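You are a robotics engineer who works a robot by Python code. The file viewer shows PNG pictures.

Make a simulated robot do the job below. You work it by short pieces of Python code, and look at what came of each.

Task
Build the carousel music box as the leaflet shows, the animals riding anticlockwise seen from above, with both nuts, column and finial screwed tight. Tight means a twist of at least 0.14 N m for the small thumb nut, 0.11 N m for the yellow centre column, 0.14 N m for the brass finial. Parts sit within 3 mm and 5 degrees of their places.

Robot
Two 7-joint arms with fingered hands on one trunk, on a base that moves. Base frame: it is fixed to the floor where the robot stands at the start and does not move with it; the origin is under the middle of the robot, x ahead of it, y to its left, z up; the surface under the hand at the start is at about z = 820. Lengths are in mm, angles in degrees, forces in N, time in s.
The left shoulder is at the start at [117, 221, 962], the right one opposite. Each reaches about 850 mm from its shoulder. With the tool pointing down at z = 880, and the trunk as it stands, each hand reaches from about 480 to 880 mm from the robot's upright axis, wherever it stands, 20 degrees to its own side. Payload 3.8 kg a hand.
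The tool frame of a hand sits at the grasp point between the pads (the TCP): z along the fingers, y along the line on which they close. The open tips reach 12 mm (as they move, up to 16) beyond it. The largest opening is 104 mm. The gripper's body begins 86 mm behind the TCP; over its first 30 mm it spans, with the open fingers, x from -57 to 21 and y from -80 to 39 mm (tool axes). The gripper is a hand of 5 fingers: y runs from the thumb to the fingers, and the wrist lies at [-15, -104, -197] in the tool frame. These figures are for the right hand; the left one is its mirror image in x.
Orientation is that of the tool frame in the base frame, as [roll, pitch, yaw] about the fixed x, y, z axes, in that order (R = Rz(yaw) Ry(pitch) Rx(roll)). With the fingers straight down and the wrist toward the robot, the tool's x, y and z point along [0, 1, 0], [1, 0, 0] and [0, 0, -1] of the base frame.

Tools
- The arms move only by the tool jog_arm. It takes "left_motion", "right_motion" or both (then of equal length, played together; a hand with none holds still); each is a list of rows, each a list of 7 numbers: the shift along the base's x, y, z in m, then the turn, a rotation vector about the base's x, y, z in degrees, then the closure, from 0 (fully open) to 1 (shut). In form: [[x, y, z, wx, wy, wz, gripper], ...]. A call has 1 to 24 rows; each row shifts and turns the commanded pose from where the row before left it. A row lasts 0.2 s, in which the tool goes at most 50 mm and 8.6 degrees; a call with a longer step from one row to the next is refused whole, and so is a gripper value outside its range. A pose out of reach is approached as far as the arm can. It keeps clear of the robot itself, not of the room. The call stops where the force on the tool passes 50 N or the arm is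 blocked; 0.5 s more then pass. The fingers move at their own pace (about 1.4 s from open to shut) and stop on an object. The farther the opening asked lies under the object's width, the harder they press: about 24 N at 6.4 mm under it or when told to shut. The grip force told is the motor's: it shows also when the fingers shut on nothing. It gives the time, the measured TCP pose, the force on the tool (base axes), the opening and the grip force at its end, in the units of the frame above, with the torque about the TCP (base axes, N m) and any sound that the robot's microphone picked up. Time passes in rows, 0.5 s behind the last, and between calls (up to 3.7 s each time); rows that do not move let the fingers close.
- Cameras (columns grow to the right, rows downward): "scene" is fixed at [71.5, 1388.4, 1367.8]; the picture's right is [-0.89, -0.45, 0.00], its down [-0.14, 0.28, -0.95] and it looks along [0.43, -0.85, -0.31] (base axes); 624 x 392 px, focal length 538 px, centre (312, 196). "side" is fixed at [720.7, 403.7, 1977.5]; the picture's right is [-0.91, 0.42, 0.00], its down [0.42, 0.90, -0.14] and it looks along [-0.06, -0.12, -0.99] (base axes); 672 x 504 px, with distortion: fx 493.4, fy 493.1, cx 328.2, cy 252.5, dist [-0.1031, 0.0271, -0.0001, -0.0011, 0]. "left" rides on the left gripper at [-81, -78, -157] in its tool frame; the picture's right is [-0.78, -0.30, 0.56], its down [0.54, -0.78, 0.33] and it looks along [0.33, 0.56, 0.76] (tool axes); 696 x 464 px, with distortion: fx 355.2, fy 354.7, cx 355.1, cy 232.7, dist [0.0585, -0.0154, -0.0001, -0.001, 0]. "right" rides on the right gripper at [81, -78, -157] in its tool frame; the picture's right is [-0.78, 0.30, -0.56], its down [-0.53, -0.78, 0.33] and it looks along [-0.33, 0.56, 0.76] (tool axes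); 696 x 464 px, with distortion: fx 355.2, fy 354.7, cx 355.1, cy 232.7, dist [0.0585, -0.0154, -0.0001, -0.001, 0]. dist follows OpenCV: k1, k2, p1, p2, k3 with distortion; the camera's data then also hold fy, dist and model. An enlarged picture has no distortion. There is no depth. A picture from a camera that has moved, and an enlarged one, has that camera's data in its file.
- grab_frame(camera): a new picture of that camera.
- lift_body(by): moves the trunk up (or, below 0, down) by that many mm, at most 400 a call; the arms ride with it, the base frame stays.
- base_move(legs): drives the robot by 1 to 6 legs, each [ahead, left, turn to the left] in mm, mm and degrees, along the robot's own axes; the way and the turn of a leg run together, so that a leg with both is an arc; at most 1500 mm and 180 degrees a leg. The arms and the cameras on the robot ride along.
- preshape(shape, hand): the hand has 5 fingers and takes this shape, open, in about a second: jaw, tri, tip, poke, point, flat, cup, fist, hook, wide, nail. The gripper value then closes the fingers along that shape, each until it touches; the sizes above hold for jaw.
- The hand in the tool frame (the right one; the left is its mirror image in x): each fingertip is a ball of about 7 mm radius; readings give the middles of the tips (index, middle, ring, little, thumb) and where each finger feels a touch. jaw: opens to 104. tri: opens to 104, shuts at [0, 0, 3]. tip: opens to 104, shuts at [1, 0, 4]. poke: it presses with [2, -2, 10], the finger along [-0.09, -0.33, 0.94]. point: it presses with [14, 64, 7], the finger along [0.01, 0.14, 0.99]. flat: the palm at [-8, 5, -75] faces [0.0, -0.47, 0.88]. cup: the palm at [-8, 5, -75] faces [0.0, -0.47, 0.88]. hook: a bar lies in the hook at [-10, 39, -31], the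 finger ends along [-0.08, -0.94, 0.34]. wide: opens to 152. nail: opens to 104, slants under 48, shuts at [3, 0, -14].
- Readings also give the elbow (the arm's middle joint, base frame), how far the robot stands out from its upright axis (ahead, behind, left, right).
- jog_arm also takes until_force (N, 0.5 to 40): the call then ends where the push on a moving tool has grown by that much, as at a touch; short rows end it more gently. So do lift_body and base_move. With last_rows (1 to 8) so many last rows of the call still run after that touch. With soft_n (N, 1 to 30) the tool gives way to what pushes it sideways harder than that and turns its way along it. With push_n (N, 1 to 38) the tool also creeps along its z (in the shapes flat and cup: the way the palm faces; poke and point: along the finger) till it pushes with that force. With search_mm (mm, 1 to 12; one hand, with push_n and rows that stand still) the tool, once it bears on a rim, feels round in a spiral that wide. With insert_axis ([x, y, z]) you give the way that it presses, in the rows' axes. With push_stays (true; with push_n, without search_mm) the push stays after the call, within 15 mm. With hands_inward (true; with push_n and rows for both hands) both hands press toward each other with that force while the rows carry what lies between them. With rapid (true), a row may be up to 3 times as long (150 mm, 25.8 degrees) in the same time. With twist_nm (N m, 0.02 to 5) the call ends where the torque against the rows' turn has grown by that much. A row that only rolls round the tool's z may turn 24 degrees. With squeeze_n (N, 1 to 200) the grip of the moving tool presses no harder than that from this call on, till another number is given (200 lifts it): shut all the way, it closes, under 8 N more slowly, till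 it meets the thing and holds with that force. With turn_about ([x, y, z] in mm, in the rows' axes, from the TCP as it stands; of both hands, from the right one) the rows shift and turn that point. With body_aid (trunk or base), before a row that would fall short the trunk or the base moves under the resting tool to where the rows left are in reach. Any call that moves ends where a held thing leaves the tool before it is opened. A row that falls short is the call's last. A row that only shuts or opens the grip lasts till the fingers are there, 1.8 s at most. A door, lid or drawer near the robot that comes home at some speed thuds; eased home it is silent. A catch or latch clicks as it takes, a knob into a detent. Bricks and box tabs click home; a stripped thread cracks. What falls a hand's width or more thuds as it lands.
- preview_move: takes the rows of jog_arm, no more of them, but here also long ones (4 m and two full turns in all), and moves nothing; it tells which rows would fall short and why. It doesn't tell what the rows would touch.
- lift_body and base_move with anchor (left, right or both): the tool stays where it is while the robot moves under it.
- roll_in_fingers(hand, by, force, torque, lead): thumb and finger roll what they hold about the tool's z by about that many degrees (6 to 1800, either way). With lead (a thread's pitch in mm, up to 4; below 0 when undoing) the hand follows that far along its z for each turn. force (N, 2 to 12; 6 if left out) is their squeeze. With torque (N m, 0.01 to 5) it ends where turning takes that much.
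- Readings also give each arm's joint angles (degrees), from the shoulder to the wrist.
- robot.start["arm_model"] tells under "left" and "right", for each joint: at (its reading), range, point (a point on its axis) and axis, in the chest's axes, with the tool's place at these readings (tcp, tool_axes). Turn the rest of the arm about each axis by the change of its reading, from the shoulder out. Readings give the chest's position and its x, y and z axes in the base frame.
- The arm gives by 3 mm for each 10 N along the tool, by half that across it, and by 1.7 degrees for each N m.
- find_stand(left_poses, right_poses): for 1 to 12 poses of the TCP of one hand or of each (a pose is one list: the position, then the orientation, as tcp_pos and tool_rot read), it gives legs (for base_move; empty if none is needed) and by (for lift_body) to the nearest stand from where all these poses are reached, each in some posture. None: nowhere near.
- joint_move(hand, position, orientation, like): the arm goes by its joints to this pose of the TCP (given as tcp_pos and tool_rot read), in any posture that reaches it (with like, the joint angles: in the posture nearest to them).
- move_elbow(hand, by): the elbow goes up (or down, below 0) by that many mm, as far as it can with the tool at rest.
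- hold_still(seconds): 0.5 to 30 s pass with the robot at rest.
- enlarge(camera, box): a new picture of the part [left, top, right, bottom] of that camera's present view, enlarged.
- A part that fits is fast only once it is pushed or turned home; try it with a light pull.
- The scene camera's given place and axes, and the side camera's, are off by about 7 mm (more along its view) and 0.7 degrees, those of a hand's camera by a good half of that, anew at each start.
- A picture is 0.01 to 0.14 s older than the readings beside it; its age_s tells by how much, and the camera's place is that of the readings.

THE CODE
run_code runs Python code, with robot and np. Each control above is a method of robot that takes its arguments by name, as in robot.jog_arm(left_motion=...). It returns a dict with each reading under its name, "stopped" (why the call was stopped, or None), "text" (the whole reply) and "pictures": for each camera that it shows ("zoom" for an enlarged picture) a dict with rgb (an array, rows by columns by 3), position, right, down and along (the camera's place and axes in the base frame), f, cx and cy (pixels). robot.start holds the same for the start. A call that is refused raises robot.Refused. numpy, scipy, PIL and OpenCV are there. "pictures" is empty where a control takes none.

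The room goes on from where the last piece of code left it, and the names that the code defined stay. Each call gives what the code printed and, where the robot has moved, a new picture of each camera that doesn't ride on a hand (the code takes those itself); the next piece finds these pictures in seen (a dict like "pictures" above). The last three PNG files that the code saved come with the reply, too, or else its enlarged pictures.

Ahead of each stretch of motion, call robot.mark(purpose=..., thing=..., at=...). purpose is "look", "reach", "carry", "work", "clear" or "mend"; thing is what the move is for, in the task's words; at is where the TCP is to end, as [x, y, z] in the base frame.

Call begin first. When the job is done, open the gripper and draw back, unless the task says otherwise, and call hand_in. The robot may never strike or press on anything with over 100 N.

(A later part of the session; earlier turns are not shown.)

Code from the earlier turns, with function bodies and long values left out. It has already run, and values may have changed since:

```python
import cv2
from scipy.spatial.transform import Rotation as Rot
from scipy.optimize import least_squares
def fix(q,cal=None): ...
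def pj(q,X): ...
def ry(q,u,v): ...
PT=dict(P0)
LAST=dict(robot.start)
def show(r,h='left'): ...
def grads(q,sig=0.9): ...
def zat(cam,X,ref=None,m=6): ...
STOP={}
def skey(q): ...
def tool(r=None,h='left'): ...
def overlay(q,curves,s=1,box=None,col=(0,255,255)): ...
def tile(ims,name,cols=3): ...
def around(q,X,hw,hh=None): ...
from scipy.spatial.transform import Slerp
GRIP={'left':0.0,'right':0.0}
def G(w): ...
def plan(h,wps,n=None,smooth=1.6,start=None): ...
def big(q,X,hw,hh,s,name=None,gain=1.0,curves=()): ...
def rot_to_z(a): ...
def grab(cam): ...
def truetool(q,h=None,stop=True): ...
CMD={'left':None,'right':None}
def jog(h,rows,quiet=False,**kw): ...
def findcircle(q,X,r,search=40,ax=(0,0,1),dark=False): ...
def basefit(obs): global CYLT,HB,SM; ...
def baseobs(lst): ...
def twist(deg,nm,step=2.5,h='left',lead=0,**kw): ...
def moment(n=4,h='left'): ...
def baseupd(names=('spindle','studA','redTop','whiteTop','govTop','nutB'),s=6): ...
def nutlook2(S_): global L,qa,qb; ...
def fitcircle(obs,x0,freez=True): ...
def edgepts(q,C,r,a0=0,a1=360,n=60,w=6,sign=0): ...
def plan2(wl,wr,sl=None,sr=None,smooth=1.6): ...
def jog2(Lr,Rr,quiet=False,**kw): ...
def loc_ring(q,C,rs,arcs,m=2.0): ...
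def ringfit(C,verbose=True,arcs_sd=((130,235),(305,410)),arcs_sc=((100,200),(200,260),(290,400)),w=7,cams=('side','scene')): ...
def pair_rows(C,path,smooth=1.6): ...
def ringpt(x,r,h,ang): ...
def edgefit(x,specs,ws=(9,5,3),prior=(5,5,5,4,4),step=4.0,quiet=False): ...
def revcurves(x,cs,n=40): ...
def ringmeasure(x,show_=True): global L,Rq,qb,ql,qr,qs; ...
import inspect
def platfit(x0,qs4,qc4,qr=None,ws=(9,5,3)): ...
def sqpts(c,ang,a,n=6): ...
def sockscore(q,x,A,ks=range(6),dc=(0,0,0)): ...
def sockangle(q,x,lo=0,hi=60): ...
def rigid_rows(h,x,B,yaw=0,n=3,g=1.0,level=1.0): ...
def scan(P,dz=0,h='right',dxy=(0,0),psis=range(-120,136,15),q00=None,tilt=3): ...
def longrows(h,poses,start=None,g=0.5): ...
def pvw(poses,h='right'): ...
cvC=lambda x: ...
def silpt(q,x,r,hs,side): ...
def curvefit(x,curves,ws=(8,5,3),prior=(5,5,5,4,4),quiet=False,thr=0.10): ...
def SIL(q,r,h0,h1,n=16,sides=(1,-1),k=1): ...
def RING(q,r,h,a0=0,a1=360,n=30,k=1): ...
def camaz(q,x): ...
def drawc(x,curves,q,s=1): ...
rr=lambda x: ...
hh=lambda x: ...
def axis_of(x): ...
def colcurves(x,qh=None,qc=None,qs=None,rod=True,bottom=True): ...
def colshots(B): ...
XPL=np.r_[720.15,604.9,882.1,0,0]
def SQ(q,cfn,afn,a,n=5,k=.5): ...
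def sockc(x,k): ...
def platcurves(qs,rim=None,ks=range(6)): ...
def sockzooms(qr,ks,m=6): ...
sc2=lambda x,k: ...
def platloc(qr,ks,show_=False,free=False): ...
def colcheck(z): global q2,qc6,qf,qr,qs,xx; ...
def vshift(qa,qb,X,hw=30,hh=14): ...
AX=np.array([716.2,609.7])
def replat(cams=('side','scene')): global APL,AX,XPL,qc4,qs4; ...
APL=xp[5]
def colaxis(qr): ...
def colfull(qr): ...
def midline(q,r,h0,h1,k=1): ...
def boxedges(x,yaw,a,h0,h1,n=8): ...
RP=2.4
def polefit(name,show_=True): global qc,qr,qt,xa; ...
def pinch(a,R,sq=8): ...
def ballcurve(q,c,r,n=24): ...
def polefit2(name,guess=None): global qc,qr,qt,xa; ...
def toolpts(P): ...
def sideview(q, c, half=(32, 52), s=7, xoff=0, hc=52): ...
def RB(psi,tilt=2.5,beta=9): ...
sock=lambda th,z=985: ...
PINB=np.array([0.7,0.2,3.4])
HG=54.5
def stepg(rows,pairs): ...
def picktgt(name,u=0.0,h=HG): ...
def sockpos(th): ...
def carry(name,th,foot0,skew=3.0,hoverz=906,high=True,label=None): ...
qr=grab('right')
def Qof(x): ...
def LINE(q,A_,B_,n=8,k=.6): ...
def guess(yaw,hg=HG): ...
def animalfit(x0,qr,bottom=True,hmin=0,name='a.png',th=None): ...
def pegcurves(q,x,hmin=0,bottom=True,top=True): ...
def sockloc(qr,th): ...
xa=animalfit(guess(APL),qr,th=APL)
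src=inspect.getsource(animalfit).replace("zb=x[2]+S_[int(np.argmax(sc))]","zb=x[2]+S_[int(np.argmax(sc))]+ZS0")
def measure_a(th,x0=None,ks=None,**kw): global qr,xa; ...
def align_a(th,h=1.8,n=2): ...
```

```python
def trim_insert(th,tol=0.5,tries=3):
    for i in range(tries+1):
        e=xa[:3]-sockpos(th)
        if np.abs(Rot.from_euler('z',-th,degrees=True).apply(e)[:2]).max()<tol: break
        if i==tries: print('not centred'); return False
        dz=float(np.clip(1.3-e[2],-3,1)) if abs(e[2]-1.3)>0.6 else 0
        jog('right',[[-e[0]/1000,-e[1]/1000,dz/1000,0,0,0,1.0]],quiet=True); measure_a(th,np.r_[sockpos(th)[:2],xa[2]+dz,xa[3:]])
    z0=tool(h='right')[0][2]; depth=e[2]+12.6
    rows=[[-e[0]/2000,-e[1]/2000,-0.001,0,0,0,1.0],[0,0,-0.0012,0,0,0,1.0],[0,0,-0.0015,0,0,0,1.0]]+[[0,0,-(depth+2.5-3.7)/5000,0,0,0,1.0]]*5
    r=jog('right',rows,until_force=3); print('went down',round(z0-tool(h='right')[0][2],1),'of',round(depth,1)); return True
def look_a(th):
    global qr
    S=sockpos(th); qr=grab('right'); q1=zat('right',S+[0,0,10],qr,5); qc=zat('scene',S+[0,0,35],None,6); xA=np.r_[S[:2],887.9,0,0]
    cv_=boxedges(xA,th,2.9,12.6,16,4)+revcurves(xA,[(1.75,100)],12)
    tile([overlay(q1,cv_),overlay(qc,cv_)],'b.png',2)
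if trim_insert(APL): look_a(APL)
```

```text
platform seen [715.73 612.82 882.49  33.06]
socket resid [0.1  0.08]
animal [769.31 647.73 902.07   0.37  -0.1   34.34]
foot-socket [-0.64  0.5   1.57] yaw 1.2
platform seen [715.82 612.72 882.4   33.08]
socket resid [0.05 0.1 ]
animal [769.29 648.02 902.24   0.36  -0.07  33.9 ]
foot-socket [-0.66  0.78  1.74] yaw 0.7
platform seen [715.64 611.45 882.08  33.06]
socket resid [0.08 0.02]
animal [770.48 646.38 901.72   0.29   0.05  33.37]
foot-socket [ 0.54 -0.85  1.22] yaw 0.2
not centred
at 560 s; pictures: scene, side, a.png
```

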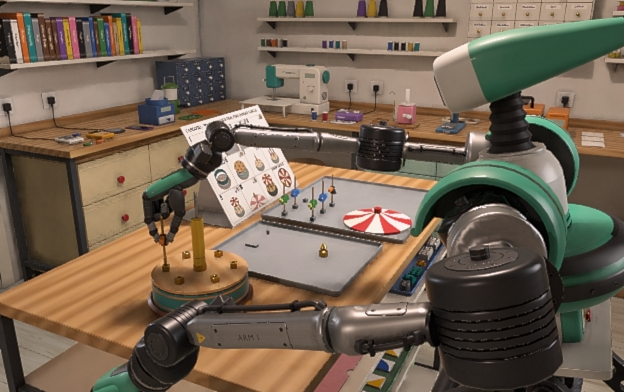

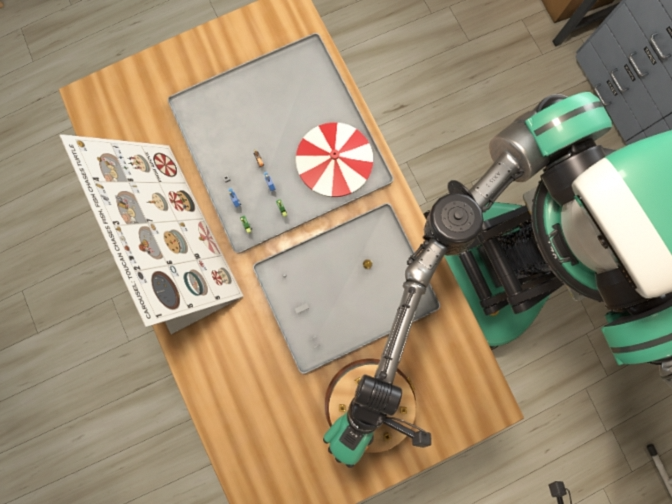

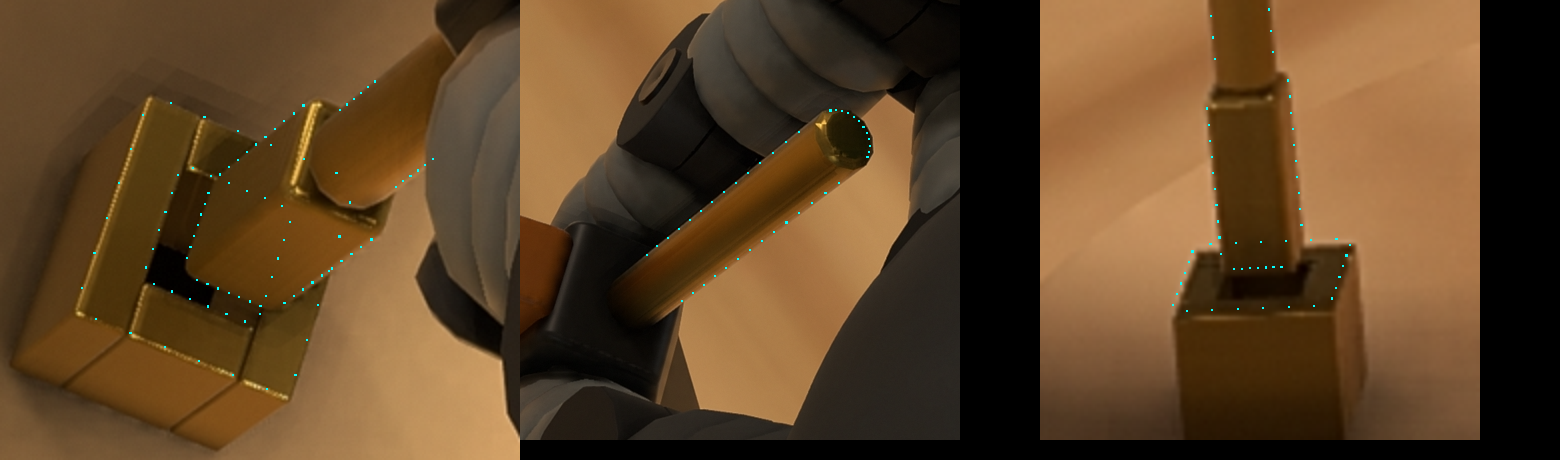

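```python
def insert_a(th,gain=0.9,force=3):
    e=xa[:3]-sockpos(th); z0=tool(h='right')[0][2]; depth=e[2]+12.6
    rows=[[-gain*e[0]/1000,-gain*e[1]/1000,-0.0004,0,0,0,1.0],[0,0,-0.0008,0,0,0,1.0],[0,0,-0.001,0,0,0,1.0],[0,0,-0.0015,0,0,0,1.0]]+[[0,0,-(depth+2.5-3.7)/5000,0,0,0,1.0]]*5
    r=jog('right',rows,until_force=force); dn=z0-tool(h='right')[0][2]; print('went down',round(dn,1),'of',round(depth,1)); return dn,depth
insert_a(APL); look_a(APL)
```

```text
t 561.8 stop: None | pos [770.8, 644.5, 943.7] rot [177.1, -9.7, 121.1] F [-0.1, -0.8, 2.5] M [-0.04, -0.02, -0.02] w 6.6 g 7.1
  > right_touch: [[1.0, 3.9, 3.7], -, -, -, [-0.4, -6.6, 3.0]]
  read-cmd [ 1.08 -0.09  1.61]
went down 15.6 of 13.8
at 562 s; pictures: scene, side, b.png
```

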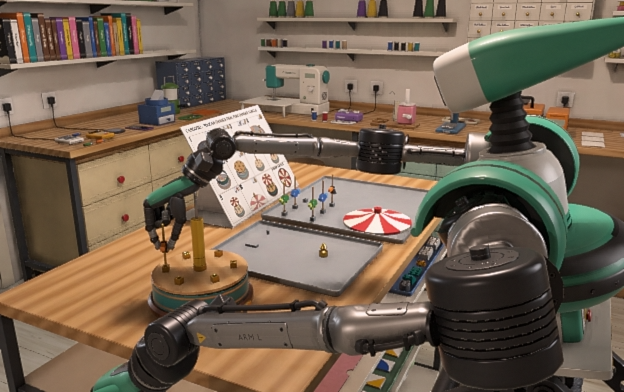

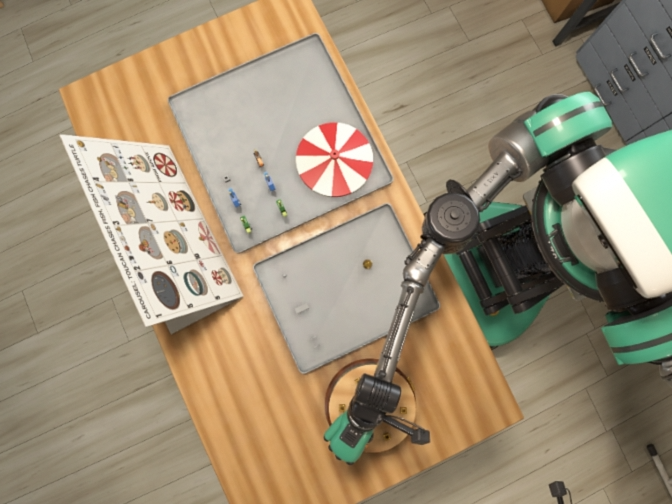

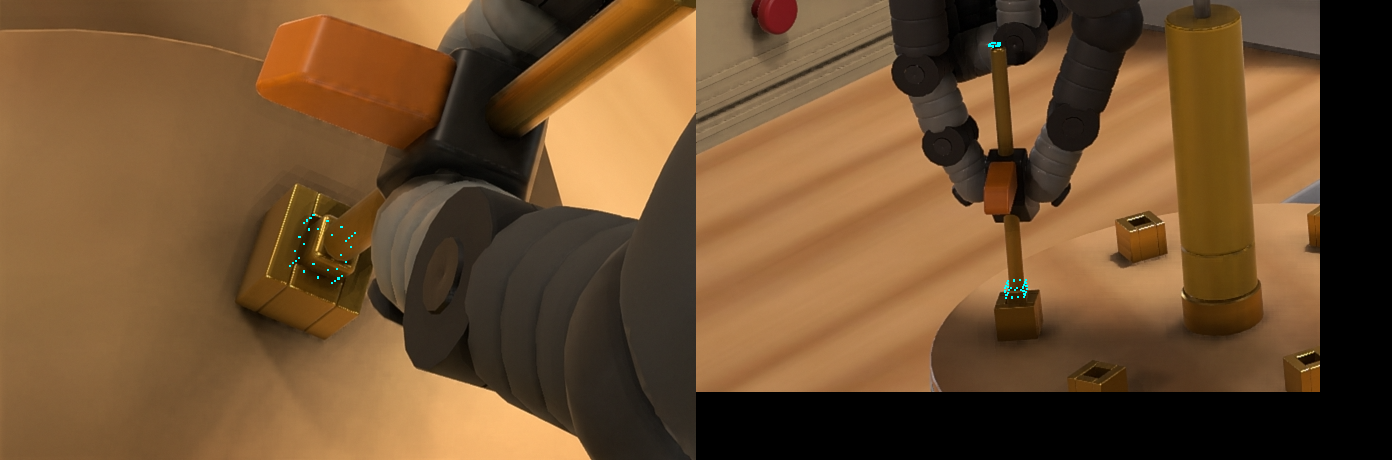

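```python
robot.mark(purpose='work',thing='toucan',at=[771,645,942])
qa=zat('scene',sockpos(APL)+[0,0,35],None,6)
r=jog('right',[[0,0,-0.001,0,0,0,1.0]]*3+[[0,0,0,0,0,0,1.0]]*2)
qb=zat('scene',sockpos(APL)+[0,0,35],None,6); S=sockpos(APL)
tile([big(qa,S,50,45,5)[0],big(qb,S,50,45,5)[0]],'a.png',2)
print('socket sank',vshift(qa,qb,S+[0,0,-8],20,16),'pole top sank',vshift(qa,qb,S+[0,0,86],8,8),'body',vshift(qa,qb,S+[-10,17,42],8,20))
```

```text
t 562.9 stop: None | pos [770.2, 643.7, 942.9] rot [176.9, -9.7, 121.2] F [0.0, 0.4, 7.0] M [0.03, 0.0, 0.0] w 6.9 g 7.1
  > left_mean force: [0.2, 0.24, -0.4]
  > right_touch: [[1.0, 5.1, 3.3], -, -, -, [-0.5, -7.2, 3.2]]
  read-cmd [ 0.48 -0.89  3.81]
socket sank -1.2810731204747537e-14 pole top sank 0.5111864173907497 body -0.24121224058809032
at 563 s; pictures: scene, side, a.png
```

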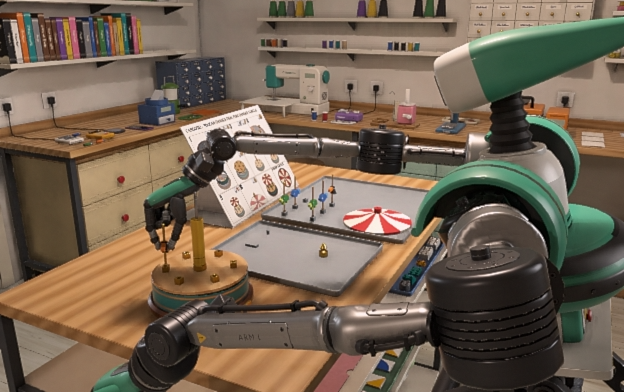

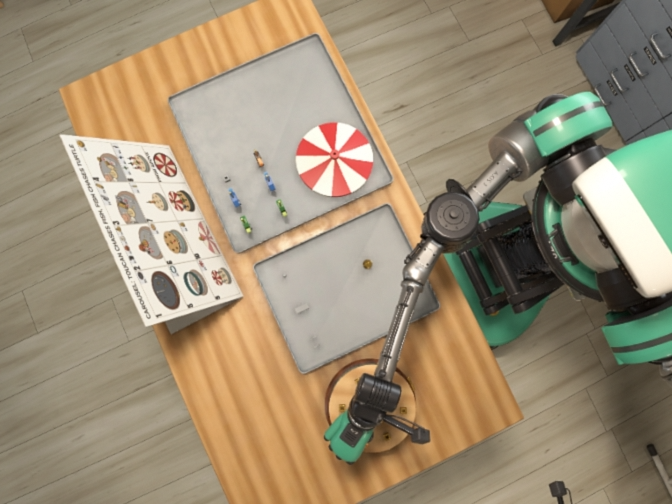

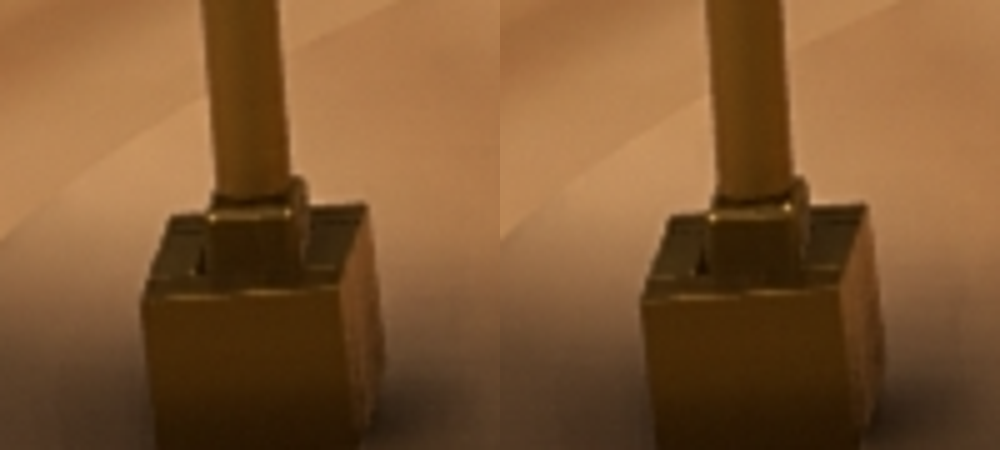

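```python
def leave_and_reach(th,name,label,prev,u=0.0,h=HG,unload=3.0):
    p0,R0=CMD['right']; t=np.array([np.sin(np.radians(th)),-np.cos(np.radians(th)),0]); rad=np.array([np.cos(np.radians(th)),np.sin(np.radians(th)),0])
    robot.mark(purpose='clear',thing=prev,at=(p0+45*t+[0,0,35]).round().tolist())
    rows=[[0,0,unload/1000,0,0,0,G(28)],[0,0,0,0,0,0,G(28)]]; p1=p0+[0,0,unload]
    rows+=stepg(plan('right',[dict(p=p1+12*t+[0,0,12],v=12),dict(p=p1+45*t+4*rad+[0,0,35],v=28)],start=(p1,R0),smooth=0.8),[(0,28)])
    r=jog('right',rows,quiet=True)
    if r['stopped']: show(r,'right'); return r
    tgt,Rk=picktgt(name,u,h); robot.mark(purpose='reach',thing=label,at=tgt.round().tolist())
    p2=CMD['right'][0]
    rows=plan('right',[dict(p=[min(p2[0],800),p2[1]-120,985],R=Slerp([0,1],Rot.from_matrix([R0,Rk]))(0.55).as_matrix(),v=46),dict(p=[tgt[0],tgt[1]+45,965],R=Rk,v=48),dict(p=[tgt[0],tgt[1],940],v=28),dict(p=tgt+[0,0,12],v=24),dict(p=tgt,v=10)],start=CMD['right'],smooth=1.5)
    rows=stepg(rows,[(0,28)]); print(len(rows),'rows'); return jog('right',rows)
def look_pick(name):
    global qr
    T=PT[name]; qr=grab('right'); q1=zat('right',np.r_[T[:2],872],qr,3.5); qc=zat('scene',np.r_[T[:2],885],None,6)
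    p,R=truetool(qr); xA=np.r_[T[:2],824.2,0,0]; cv_=[fn(xA) for q_,fn in SIL(q1,RP,70,97,14)]+revcurves(xA,[(1.75,100)],16)+boxedges(xA,0.8,3.0,12,16,4)
    print('cam tool',p); tile([overlay(q1,cv_),overlay(qc,cv_)],'a.png',2)
qc=zat('scene',np.r_[PT['turF'][:2],885],None,6); xA=np.r_[PT['turF'][:2],824.2,0,0]; overlay(qc,revcurves(xA,[(1.75,100)],8)).save('b.png')
leave_and_reach(APL,'turF','turtle','toucan',0.0,54.0); look_pick('turF')
```

```text
16 rows
t 568.6 stop: None | pos [806.1, 118.8, 881.0] rot [177.5, -9.0, 91.2] F [-0.5, -0.4, 0.2] M [0.03, -0.01, -0.03] w 28.7 g 0.1
  read-cmd [ 2.38  1.11 -0.44]
cam tool [808.13 118.85 881.58]
at 569 s; pictures: scene, side, b.png, a.png
```

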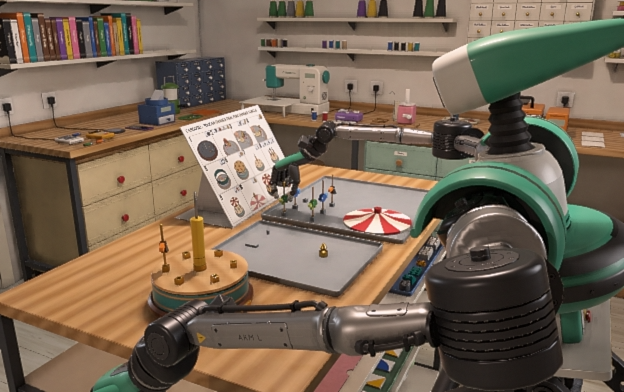

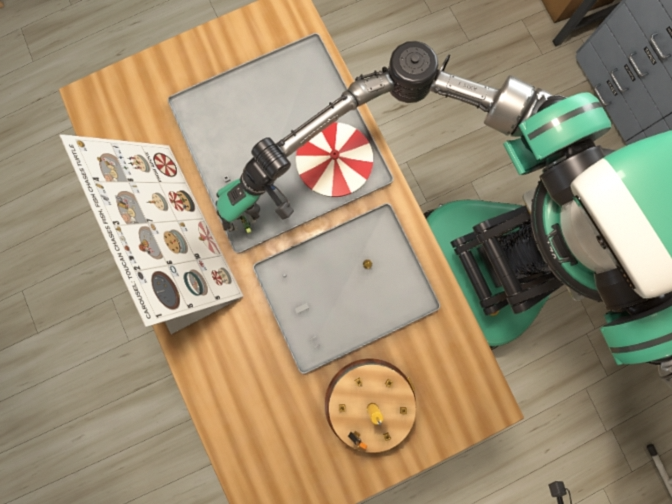

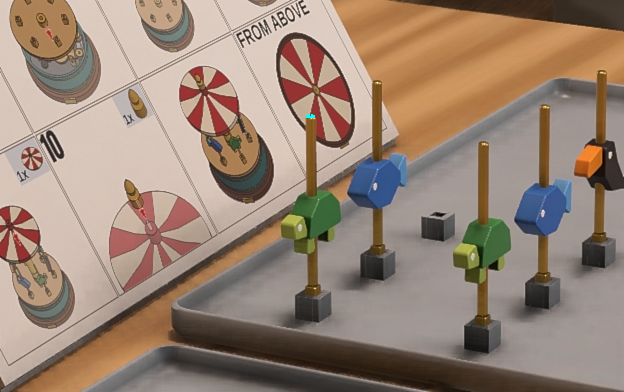

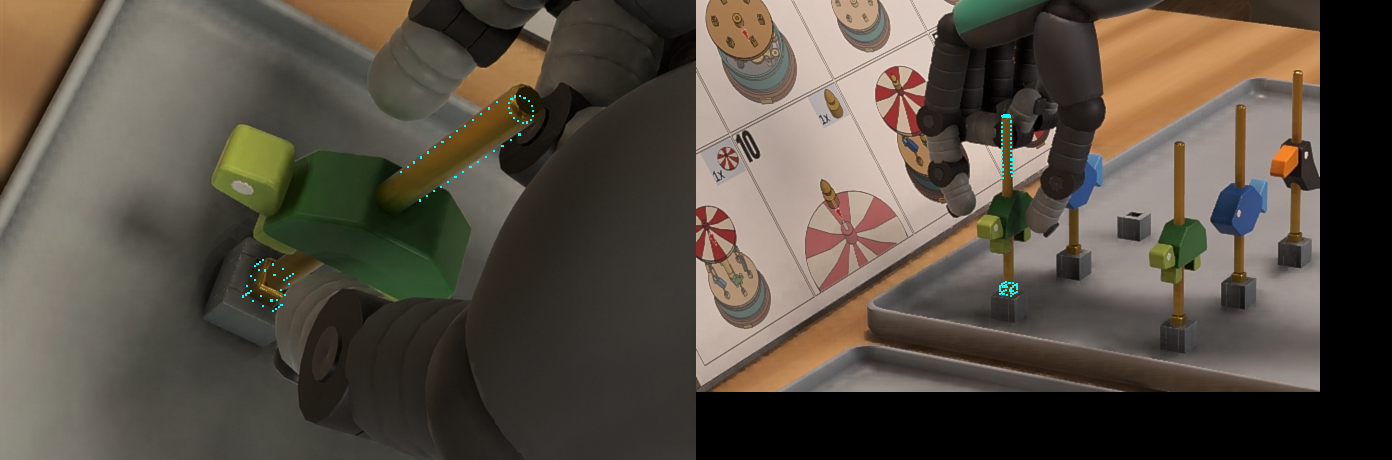

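```python
def pinch_body(name,u=0.0,h=HG):
    global qr
    T=PT[name]; qr=grab('right'); G0=np.r_[T[:2],924.3]; qt=zat('right',G0-[0,0,10],qr,5)
    (u_,v_),s=findcircle(qt,G0,1.75,45); c,d=ry(qt,u_,v_); top=c+d*(924.3-c[2])/d[2]; p,R=truetool(qr)
    e=np.r_[top[0],top[1]+u,824.2+h]-(p+R@PINB); print('score',round(s,2),'offset',e)
    if np.abs(e[:2]).max()>5: return None
    rows=[]
    if np.abs(e).max()>1.2: rows+=[[e[0]/1000,e[1]/1000,e[2]/1000,0,0,0,GRIP['right']]]
    rows+=[[0,0,0,0,0,0,1.0]]; r=jog('right',rows,squeeze_n=7); print(r['right_fingertips'][0],r['right_fingertips'][4]); return r
r=pinch_body('turF',0,54.0); look_pick('turF')
```

```text
score 1.1 offset [-2.75 -1.61 -0.14]
t 570.0 stop: None | pos [804.3, 118.0, 881.2] rot [177.5, -9.0, 91.2] F [-0.6, -0.6, -0.2] M [0.0, 0.02, -0.02] w 10.2 g 7.1
  > right_touch: [[0.9, 8.5, 3.4], -, -, -, [0.4, -3.4, 3.1]]
  read-cmd [ 3.33  1.91 -0.09]
[1.2, 12.9, 4.1] [0.3, -9.5, 2.1]
cam tool [805.09 117.58 880.97]
at 570 s; pictures: scene, side, a.png
```

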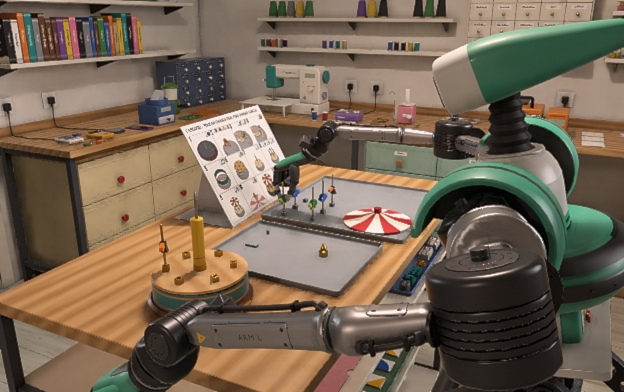

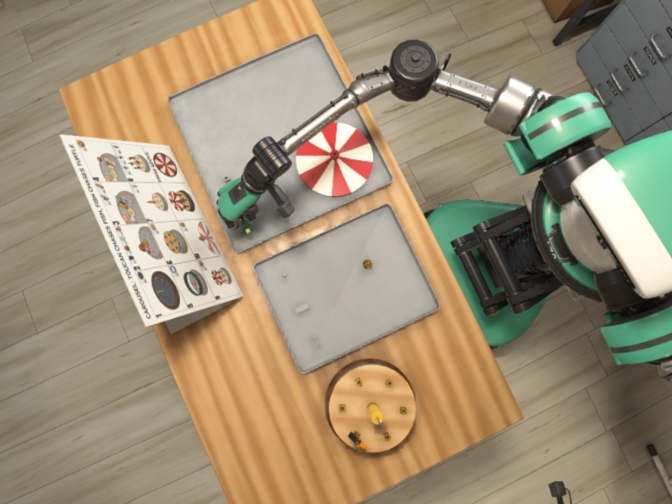

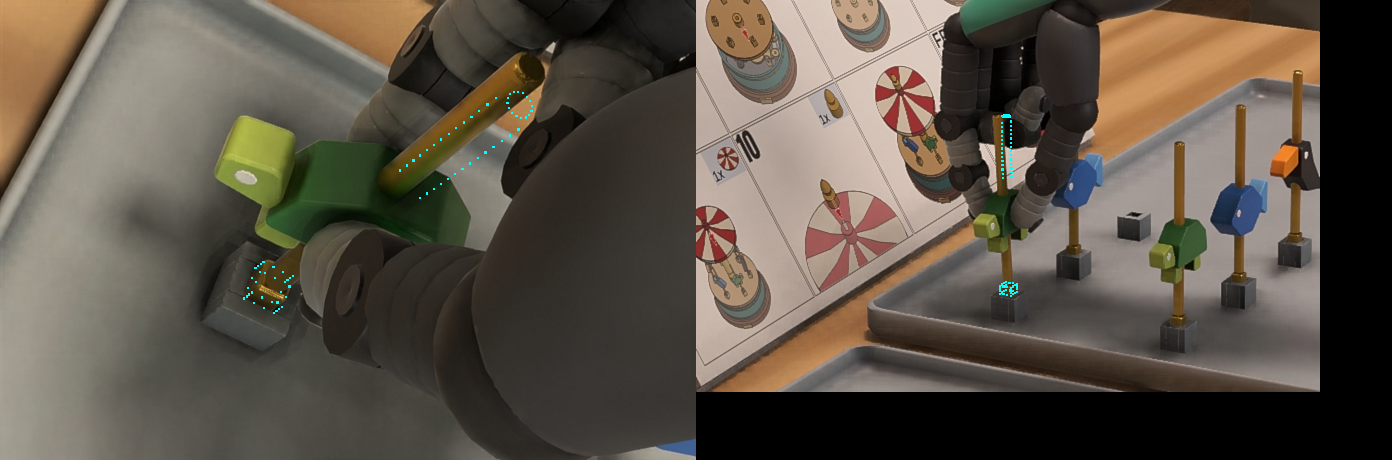

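```python
TH=APL-60
foot0=np.r_[PT['turF'][:2],824.2]+[1,0,0]; r=carry('turF',TH,foot0,skew=2.0,high=False,label='turtle',hoverz=907)
def guess(yaw,hg=HG):
    p,R=truetool(qr); ft=np.array(LAST['right_fingertips']); g=p+R@np.array([0.8,(ft[0,1]+ft[4,1])/2,3.4]); return np.r_[g-[0,0,hg],0,0,yaw]
measure_a(TH,ks=[1,4]);
```

```text
18 rows
t 573.9 stop: None | pos [771.8, 581.7, 963.6] rot [177.4, -9.2, 61.6] F [-0.7, -1.2, 0.8] M [-0.03, -0.01, 0.02] w 9.1 g 6.7
  > right_touch: [[1.1, 8.2, 2.8], -, -, -, [-0.5, -3.5, 3.0]]
  read-cmd [-0.69  0.96 -0.4 ]
platform seen [714.63 612.6  882.23  33.16]
socket resid [-0.08  0.17]
animal [774.29 583.53 907.45   1.73  -0.85 -28.3 ]
foot-socket [0.7  2.36 6.95] yaw -1.5
at 574 s; pictures: scene, side, a.png
```

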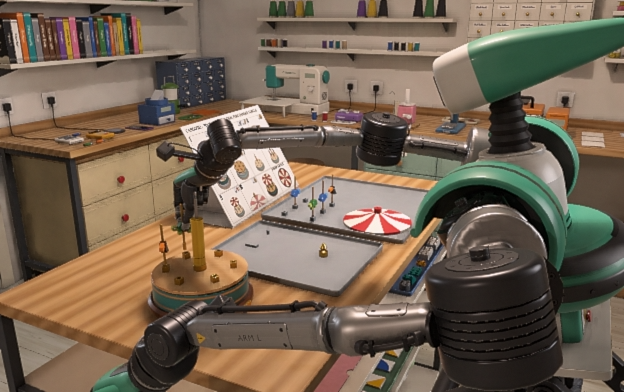

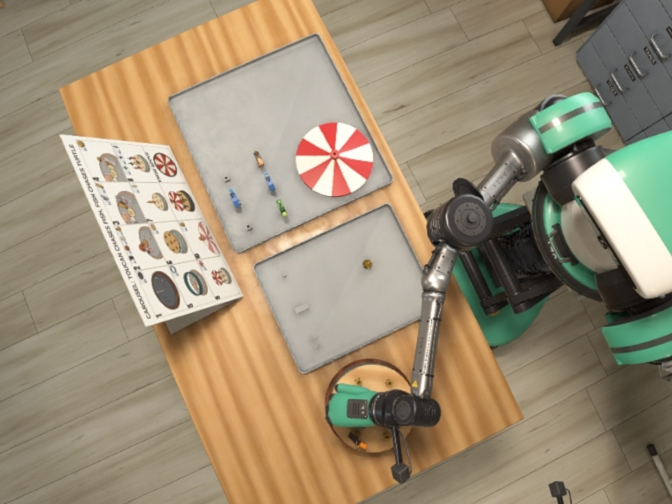

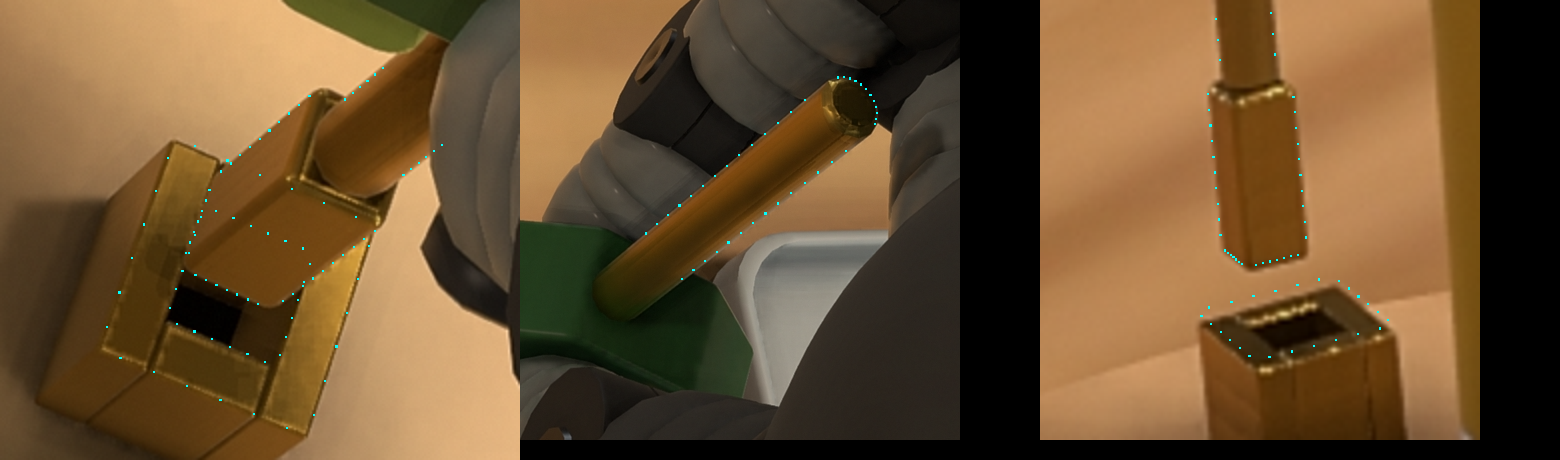

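```python
def scene_tie(qc,th):
    S=sockpos(th); x=np.r_[S-[0,0,12.4],0,0,th]; v=Qof(x).T@(fix(qc)['position']-S); v=v[:2]/np.linalg.norm(v[:2]); n=np.array([-v[1],v[0]]); a=6.3; L=[]
    cs=np.array([[1,1],[-1,1],[-1,-1],[1,-1]])*a
    for sg in(1,-1): c=cs[np.argmax(sg*cs@n)]; L+=LINE(qc,[*c,2],[*c,11.5],10)
    for f in np.array([[1,0],[0,1],[-1,0],[0,-1]]):
        t=np.array([-f[1],f[0]])
        if f@v<-0.2: L+=LINE(qc,[*(a*f-5.6*t),12.4],[*(a*f+5.6*t),12.4],14)
    gx,gy=grads(qc); g=np.arange(-6,6.01,.25); D=np.stack(np.meshgrid(g,g),-1).reshape(-1,2); sc=np.zeros(len(D))
    for q_,fn in L:
        E=pj(qc,fn(x)); T_=E[-1]-E[0]; T_/=np.linalg.norm(T_); X=(E[None]+D[:,None]-.5).astype(np.float32)
        a_=cv2.remap(gx,X[...,0],X[...,1],cv2.INTER_LINEAR); b_=cv2.remap(gy,X[...,0],X[...,1],cv2.INTER_LINEAR); sc+=np.sqrt(np.linalg.norm(a_*T_[1]-b_*T_[0],axis=2)).mean(1)
    d=D[sc.argmax()]; qc['cx']+=d[0]; qc['cy']+=d[1]; print('scene tie px',d)
ZS0=0
src=src.replace("    az=camaz(q2,x0)\n","    az=camaz(q2,x0)\n    if th is not None: scene_tie(qc,th)\n"); exec(src)
measure_a(TH,ks=[1,4]);
```

```text
platform seen [714.61 612.68 882.36  33.16]
socket resid [-0.1   0.15]
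scene tie px [1.  2.5]
animal [774.16 583.94 908.23   1.57  -0.69 -29.22]
foot-socket [0.57 2.77 7.73] yaw -2.4
at 574 s; pictures: a.png
```

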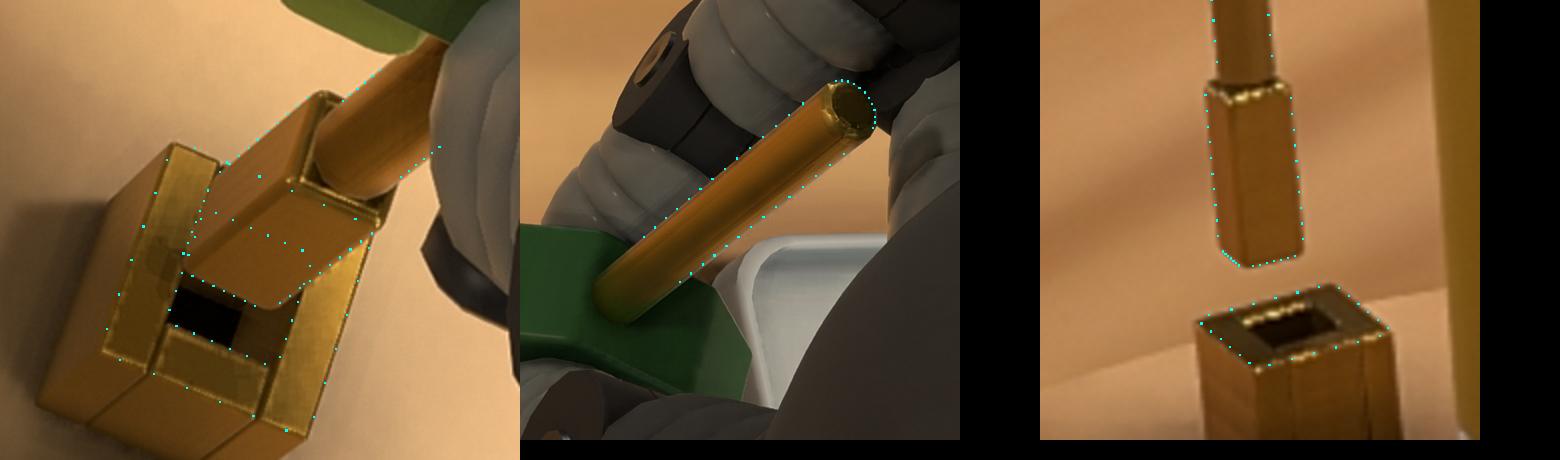

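```python
align_a(TH,h=2.0,n=3); measure_a(TH,np.r_[sockpos(TH)+[0,0,2],0.3,0,TH],ks=[1,4]);
```

```text
t 574.8 stop: None | pos [772.9, 579.8, 959.4] rot [176.3, -9.2, 63.4] F [-0.4, 0.6, 0.8] M [-0.03, 0.0, -0.04] w 9.1 g 6.2
  > right_touch: [[1.2, 8.1, 2.9], -, -, -, [0.1, -3.8, 2.8]]
  read-cmd [2.13 1.41 1.17]
platform seen [714.61 611.22 882.24  33.16]
socket resid [0.02 0.09]
scene tie px [1.   2.75]
animal [773.97 581.75 902.59   1.25  -1.39 -29.39]
foot-socket [0.38 0.58 2.09] yaw -2.5
at 575 s; pictures: scene, side, a.png
```

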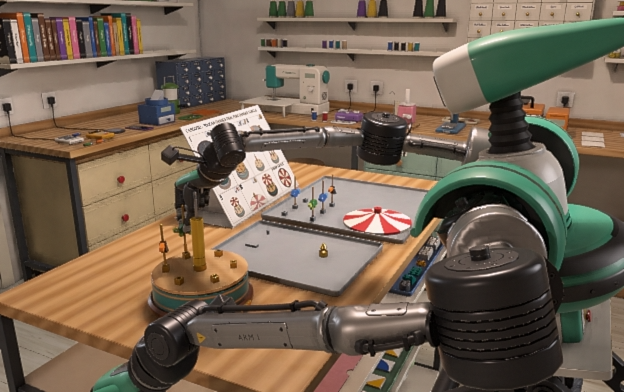

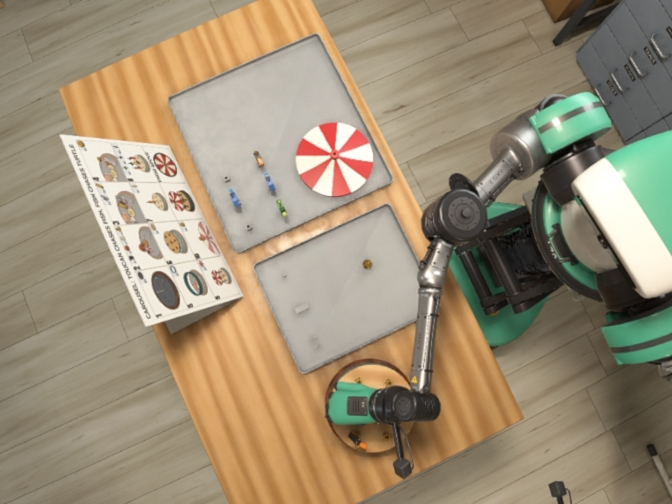

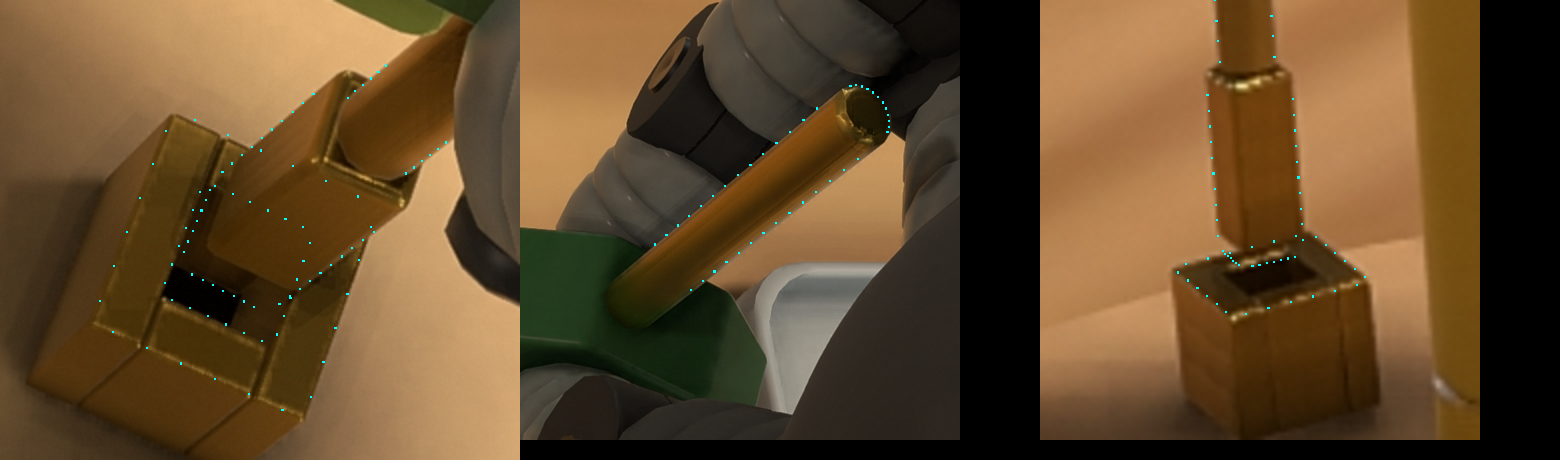

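```python
src2=src.replace("""B=[fn for q_,fn in pegcurves(qc,x)[2:]]; S_=np.arange(-2.5,2.51,.05)
            sc=[sum(samp(gy,fn(x)+[0,0,s_]) for fn in B)*np.exp(-.5*(s_/5)**2) for s_ in S_]""",
"""B=[fn for q_,fn in pegcurves(qc,x)[2:]]; S_=np.arange(-2.5,2.51,.05)
            Qx=Qof(x); vl=Qx.T@vv; cs=np.array([[1,1],[-1,1],[-1,-1],[1,-1]])*2.6; nl=Qx.T@n; TP=[]
            for sg in(1,-1): c_=cs[np.argmax(sg*cs@nl[:2])]; TP+=[x[:3]+Qx@np.r_[c_*k_,16.0] for k_ in(.9,1.0)]
            TP=np.array(TP)
            sc=[(sum(samp(gy,fn(x)+[0,0,s_]) for fn in B)/len(B)+0.5*samp(gy,TP+[0,0,s_]))*np.exp(-.5*((x[2]+s_-x0[2])/zsig)**2) for s_ in S_]""").replace("name='a.png',th=None)","name='a.png',th=None,zsig=3.5)")
exec(src2)
x0=guess(TH,54.0); print(x0)
measure_a(TH,np.r_[773.8,581.5,904.1,0.5,-0.3,TH],ks=[1,4],zsig=1.5);
def inhand_a(x,q): p,R=truetool(q); return R.T@(x[:3]-p),R.T@Qof(x)
def pred_a(IH,q):
    p,R=truetool(q); Q=R@IH[1]; a=Q[:,2]; x=np.r_[p+R@IH[0],np.degrees(np.arctan(a[:2]/a[2])),0]; Q0=Qof(x).T@Q; x[5]=np.degrees(np.arctan2(Q0[1,0],Q0[0,0])); return x
IHA=inhand_a(xa,qr); print(IHA[0])
```

```text
[775.22 579.59 900.65   0.     0.   -26.84]
platform seen [714.63 611.17 882.16  33.16]
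socket resid [0.03 0.08]
scene tie px [0.75 2.5 ]
animal [774.79 580.58 903.3    0.53  -0.36 -27.33]
foot-socket [ 1.2  -0.59  2.8 ] yaw -0.5
[-6.88 -2.82 54.1 ]
at 575 s; pictures: a.png
```

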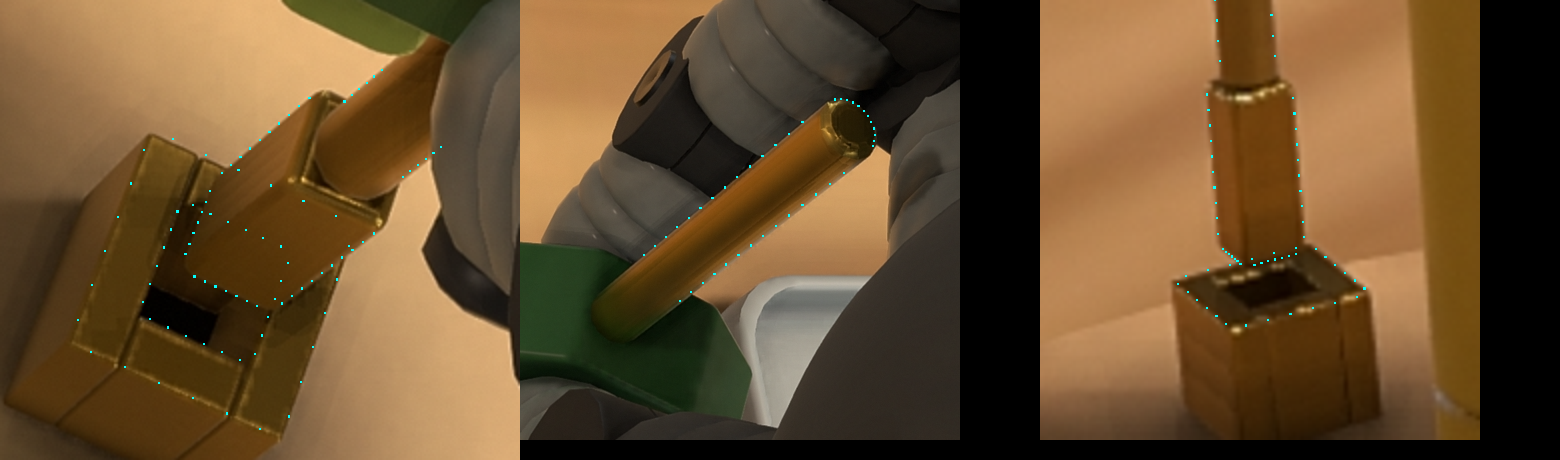

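```python
def insert_a(th,gain=1.0,force=3):
    e=xa[:3]-sockpos(th); z0=tool(h='right')[0][2]; depth=e[2]+12.6; d0=float(np.clip(e[2]-1.3,0.3,3))
    rows=[[-gain*e[0]/1000,-gain*e[1]/1000,-d0/1000,0,0,0,1.0],[0,0,-0.0007,0,0,0,1.0],[0,0,-0.001,0,0,0,1.0],[0,0,-0.0015,0,0,0,1.0]]+[[0,0,-(depth+2.5-3.2-d0)/5000,0,0,0,1.0]]*5
    r=jog('right',rows,until_force=force); dn=z0-tool(h='right')[0][2]; print('went down',round(dn,1),'of',round(depth,1)); return dn,depth
insert_a(TH); look_a(TH)
```

```text
t 577.4 stop: stopped in row 9 (right hand): the force on the tool changed by as much as was asked; the commanded pose now lies on the row's line, as far along as the tool got | pos [770.1, 579.3, 943.1] rot [176.3, -9.2, 63.4] F [0.1, 0.2, 0.9] M [-0.01, 0.01, -0.02] w 9.1 g 7.4
  > right_touch: [[0.8, 7.9, 3.0], -, -, -, [-0.1, -3.8, 3.0]]
  read-cmd [0. 0. 0.]
went down 16.3 of 15.4
at 577 s; pictures: scene, side, b.png
```

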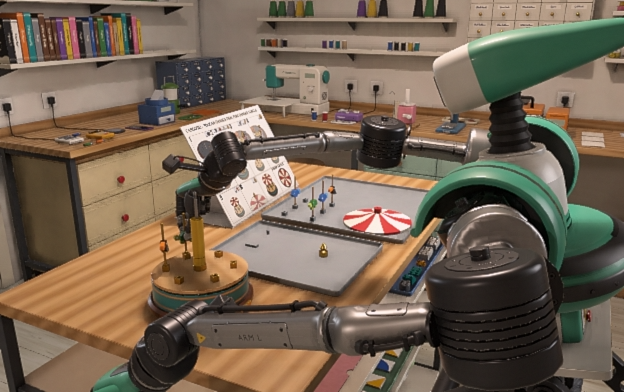

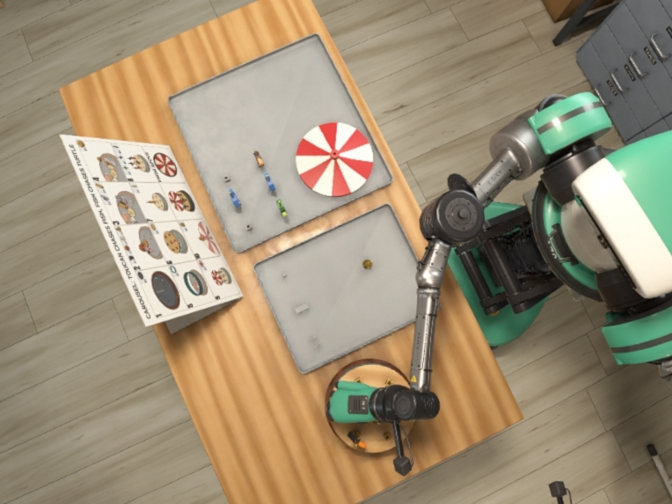

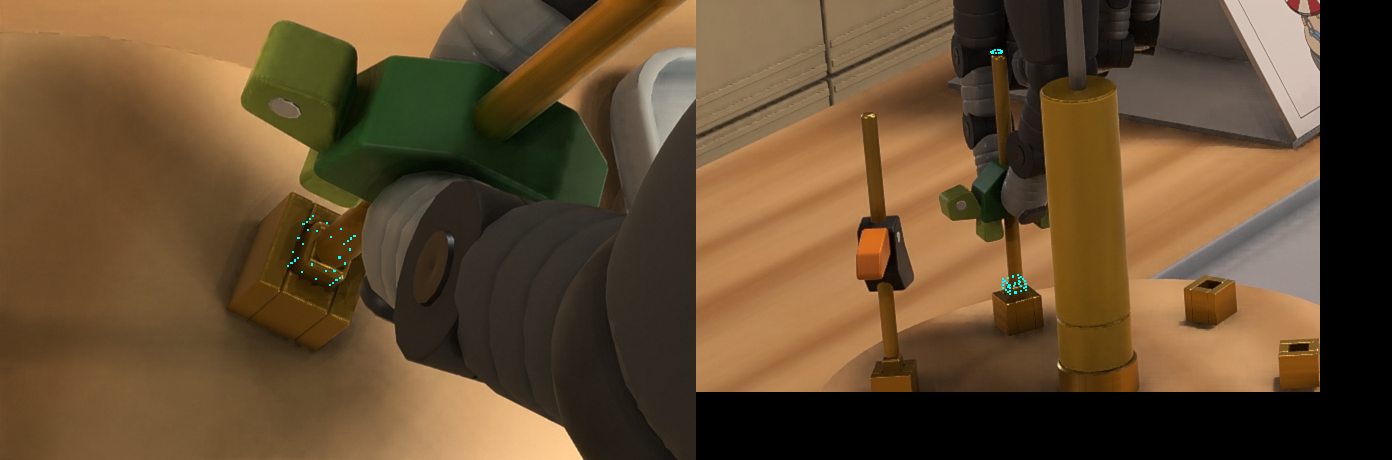

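```python
def arc_rows(angs,lift=0.0,start=None,g=1.0):
    p=(start if start is not None else truetool(qr)[0]).copy(); out=[]
    for i,a in enumerate(angs):
        Q=Rot.from_euler('z',a,degrees=True); p2=np.r_[AX,0]+Q.apply(p-np.r_[AX,0]); d=p2-p; p=p2
        out.append([d[0]/1000,d[1]/1000,(lift/1000 if i==0 else 0),0,0,float(a),g])
    return out
robot.mark(purpose='work',thing='wooden platform',at=[768,646,944])
p0=tool(h='right')[0]
r=jog('right',arc_rows([1,1.5,2,2,1.5],0.6,start=p0),until_force=2.5)
qs4=zat('side',XPL[:3],None,4); qc4=zat('scene',XPL[:3],None,4)
xp=platfit(XPL,qs4,qc4); print('angle',sockangle(qs4,xp,APL-5,APL+15),sockangle(qc4,xp,APL-5,APL+15),'was',APL)
cv_=[sqpts(sockpos(APL+60*k),APL+60*k,6.35)[0] for k in range(6)]
tile([overlay(qs4,cv_),overlay(qc4,cv_)],'a.png',2)
```

```text
t 578.8 stop: None | pos [773.5, 586.2, 944.3] rot [176.1, -9.1, 71.6] F [-0.2, -0.6, -1.0] M [0.0, -0.01, -0.01] w 9.1 g 7.0
  > right_touch: [[0.6, 7.9, 2.7], -, -, -, [-0.8, -4.2, 3.1]]
  read-cmd [-0.48 -1.14  0.6 ]
fit [715.03 610.7  882.18   1.04   0.79] +- [0.06 0.05 0.05 0.04 0.04] [('si', 43, 0.16), ('sc', 80, 0.21), ('sc', 30, 0.07)]
angle 38.56081371515664 38.16081371515664 was 33.16081371515668
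at 579 s; pictures: scene, side, a.png
```

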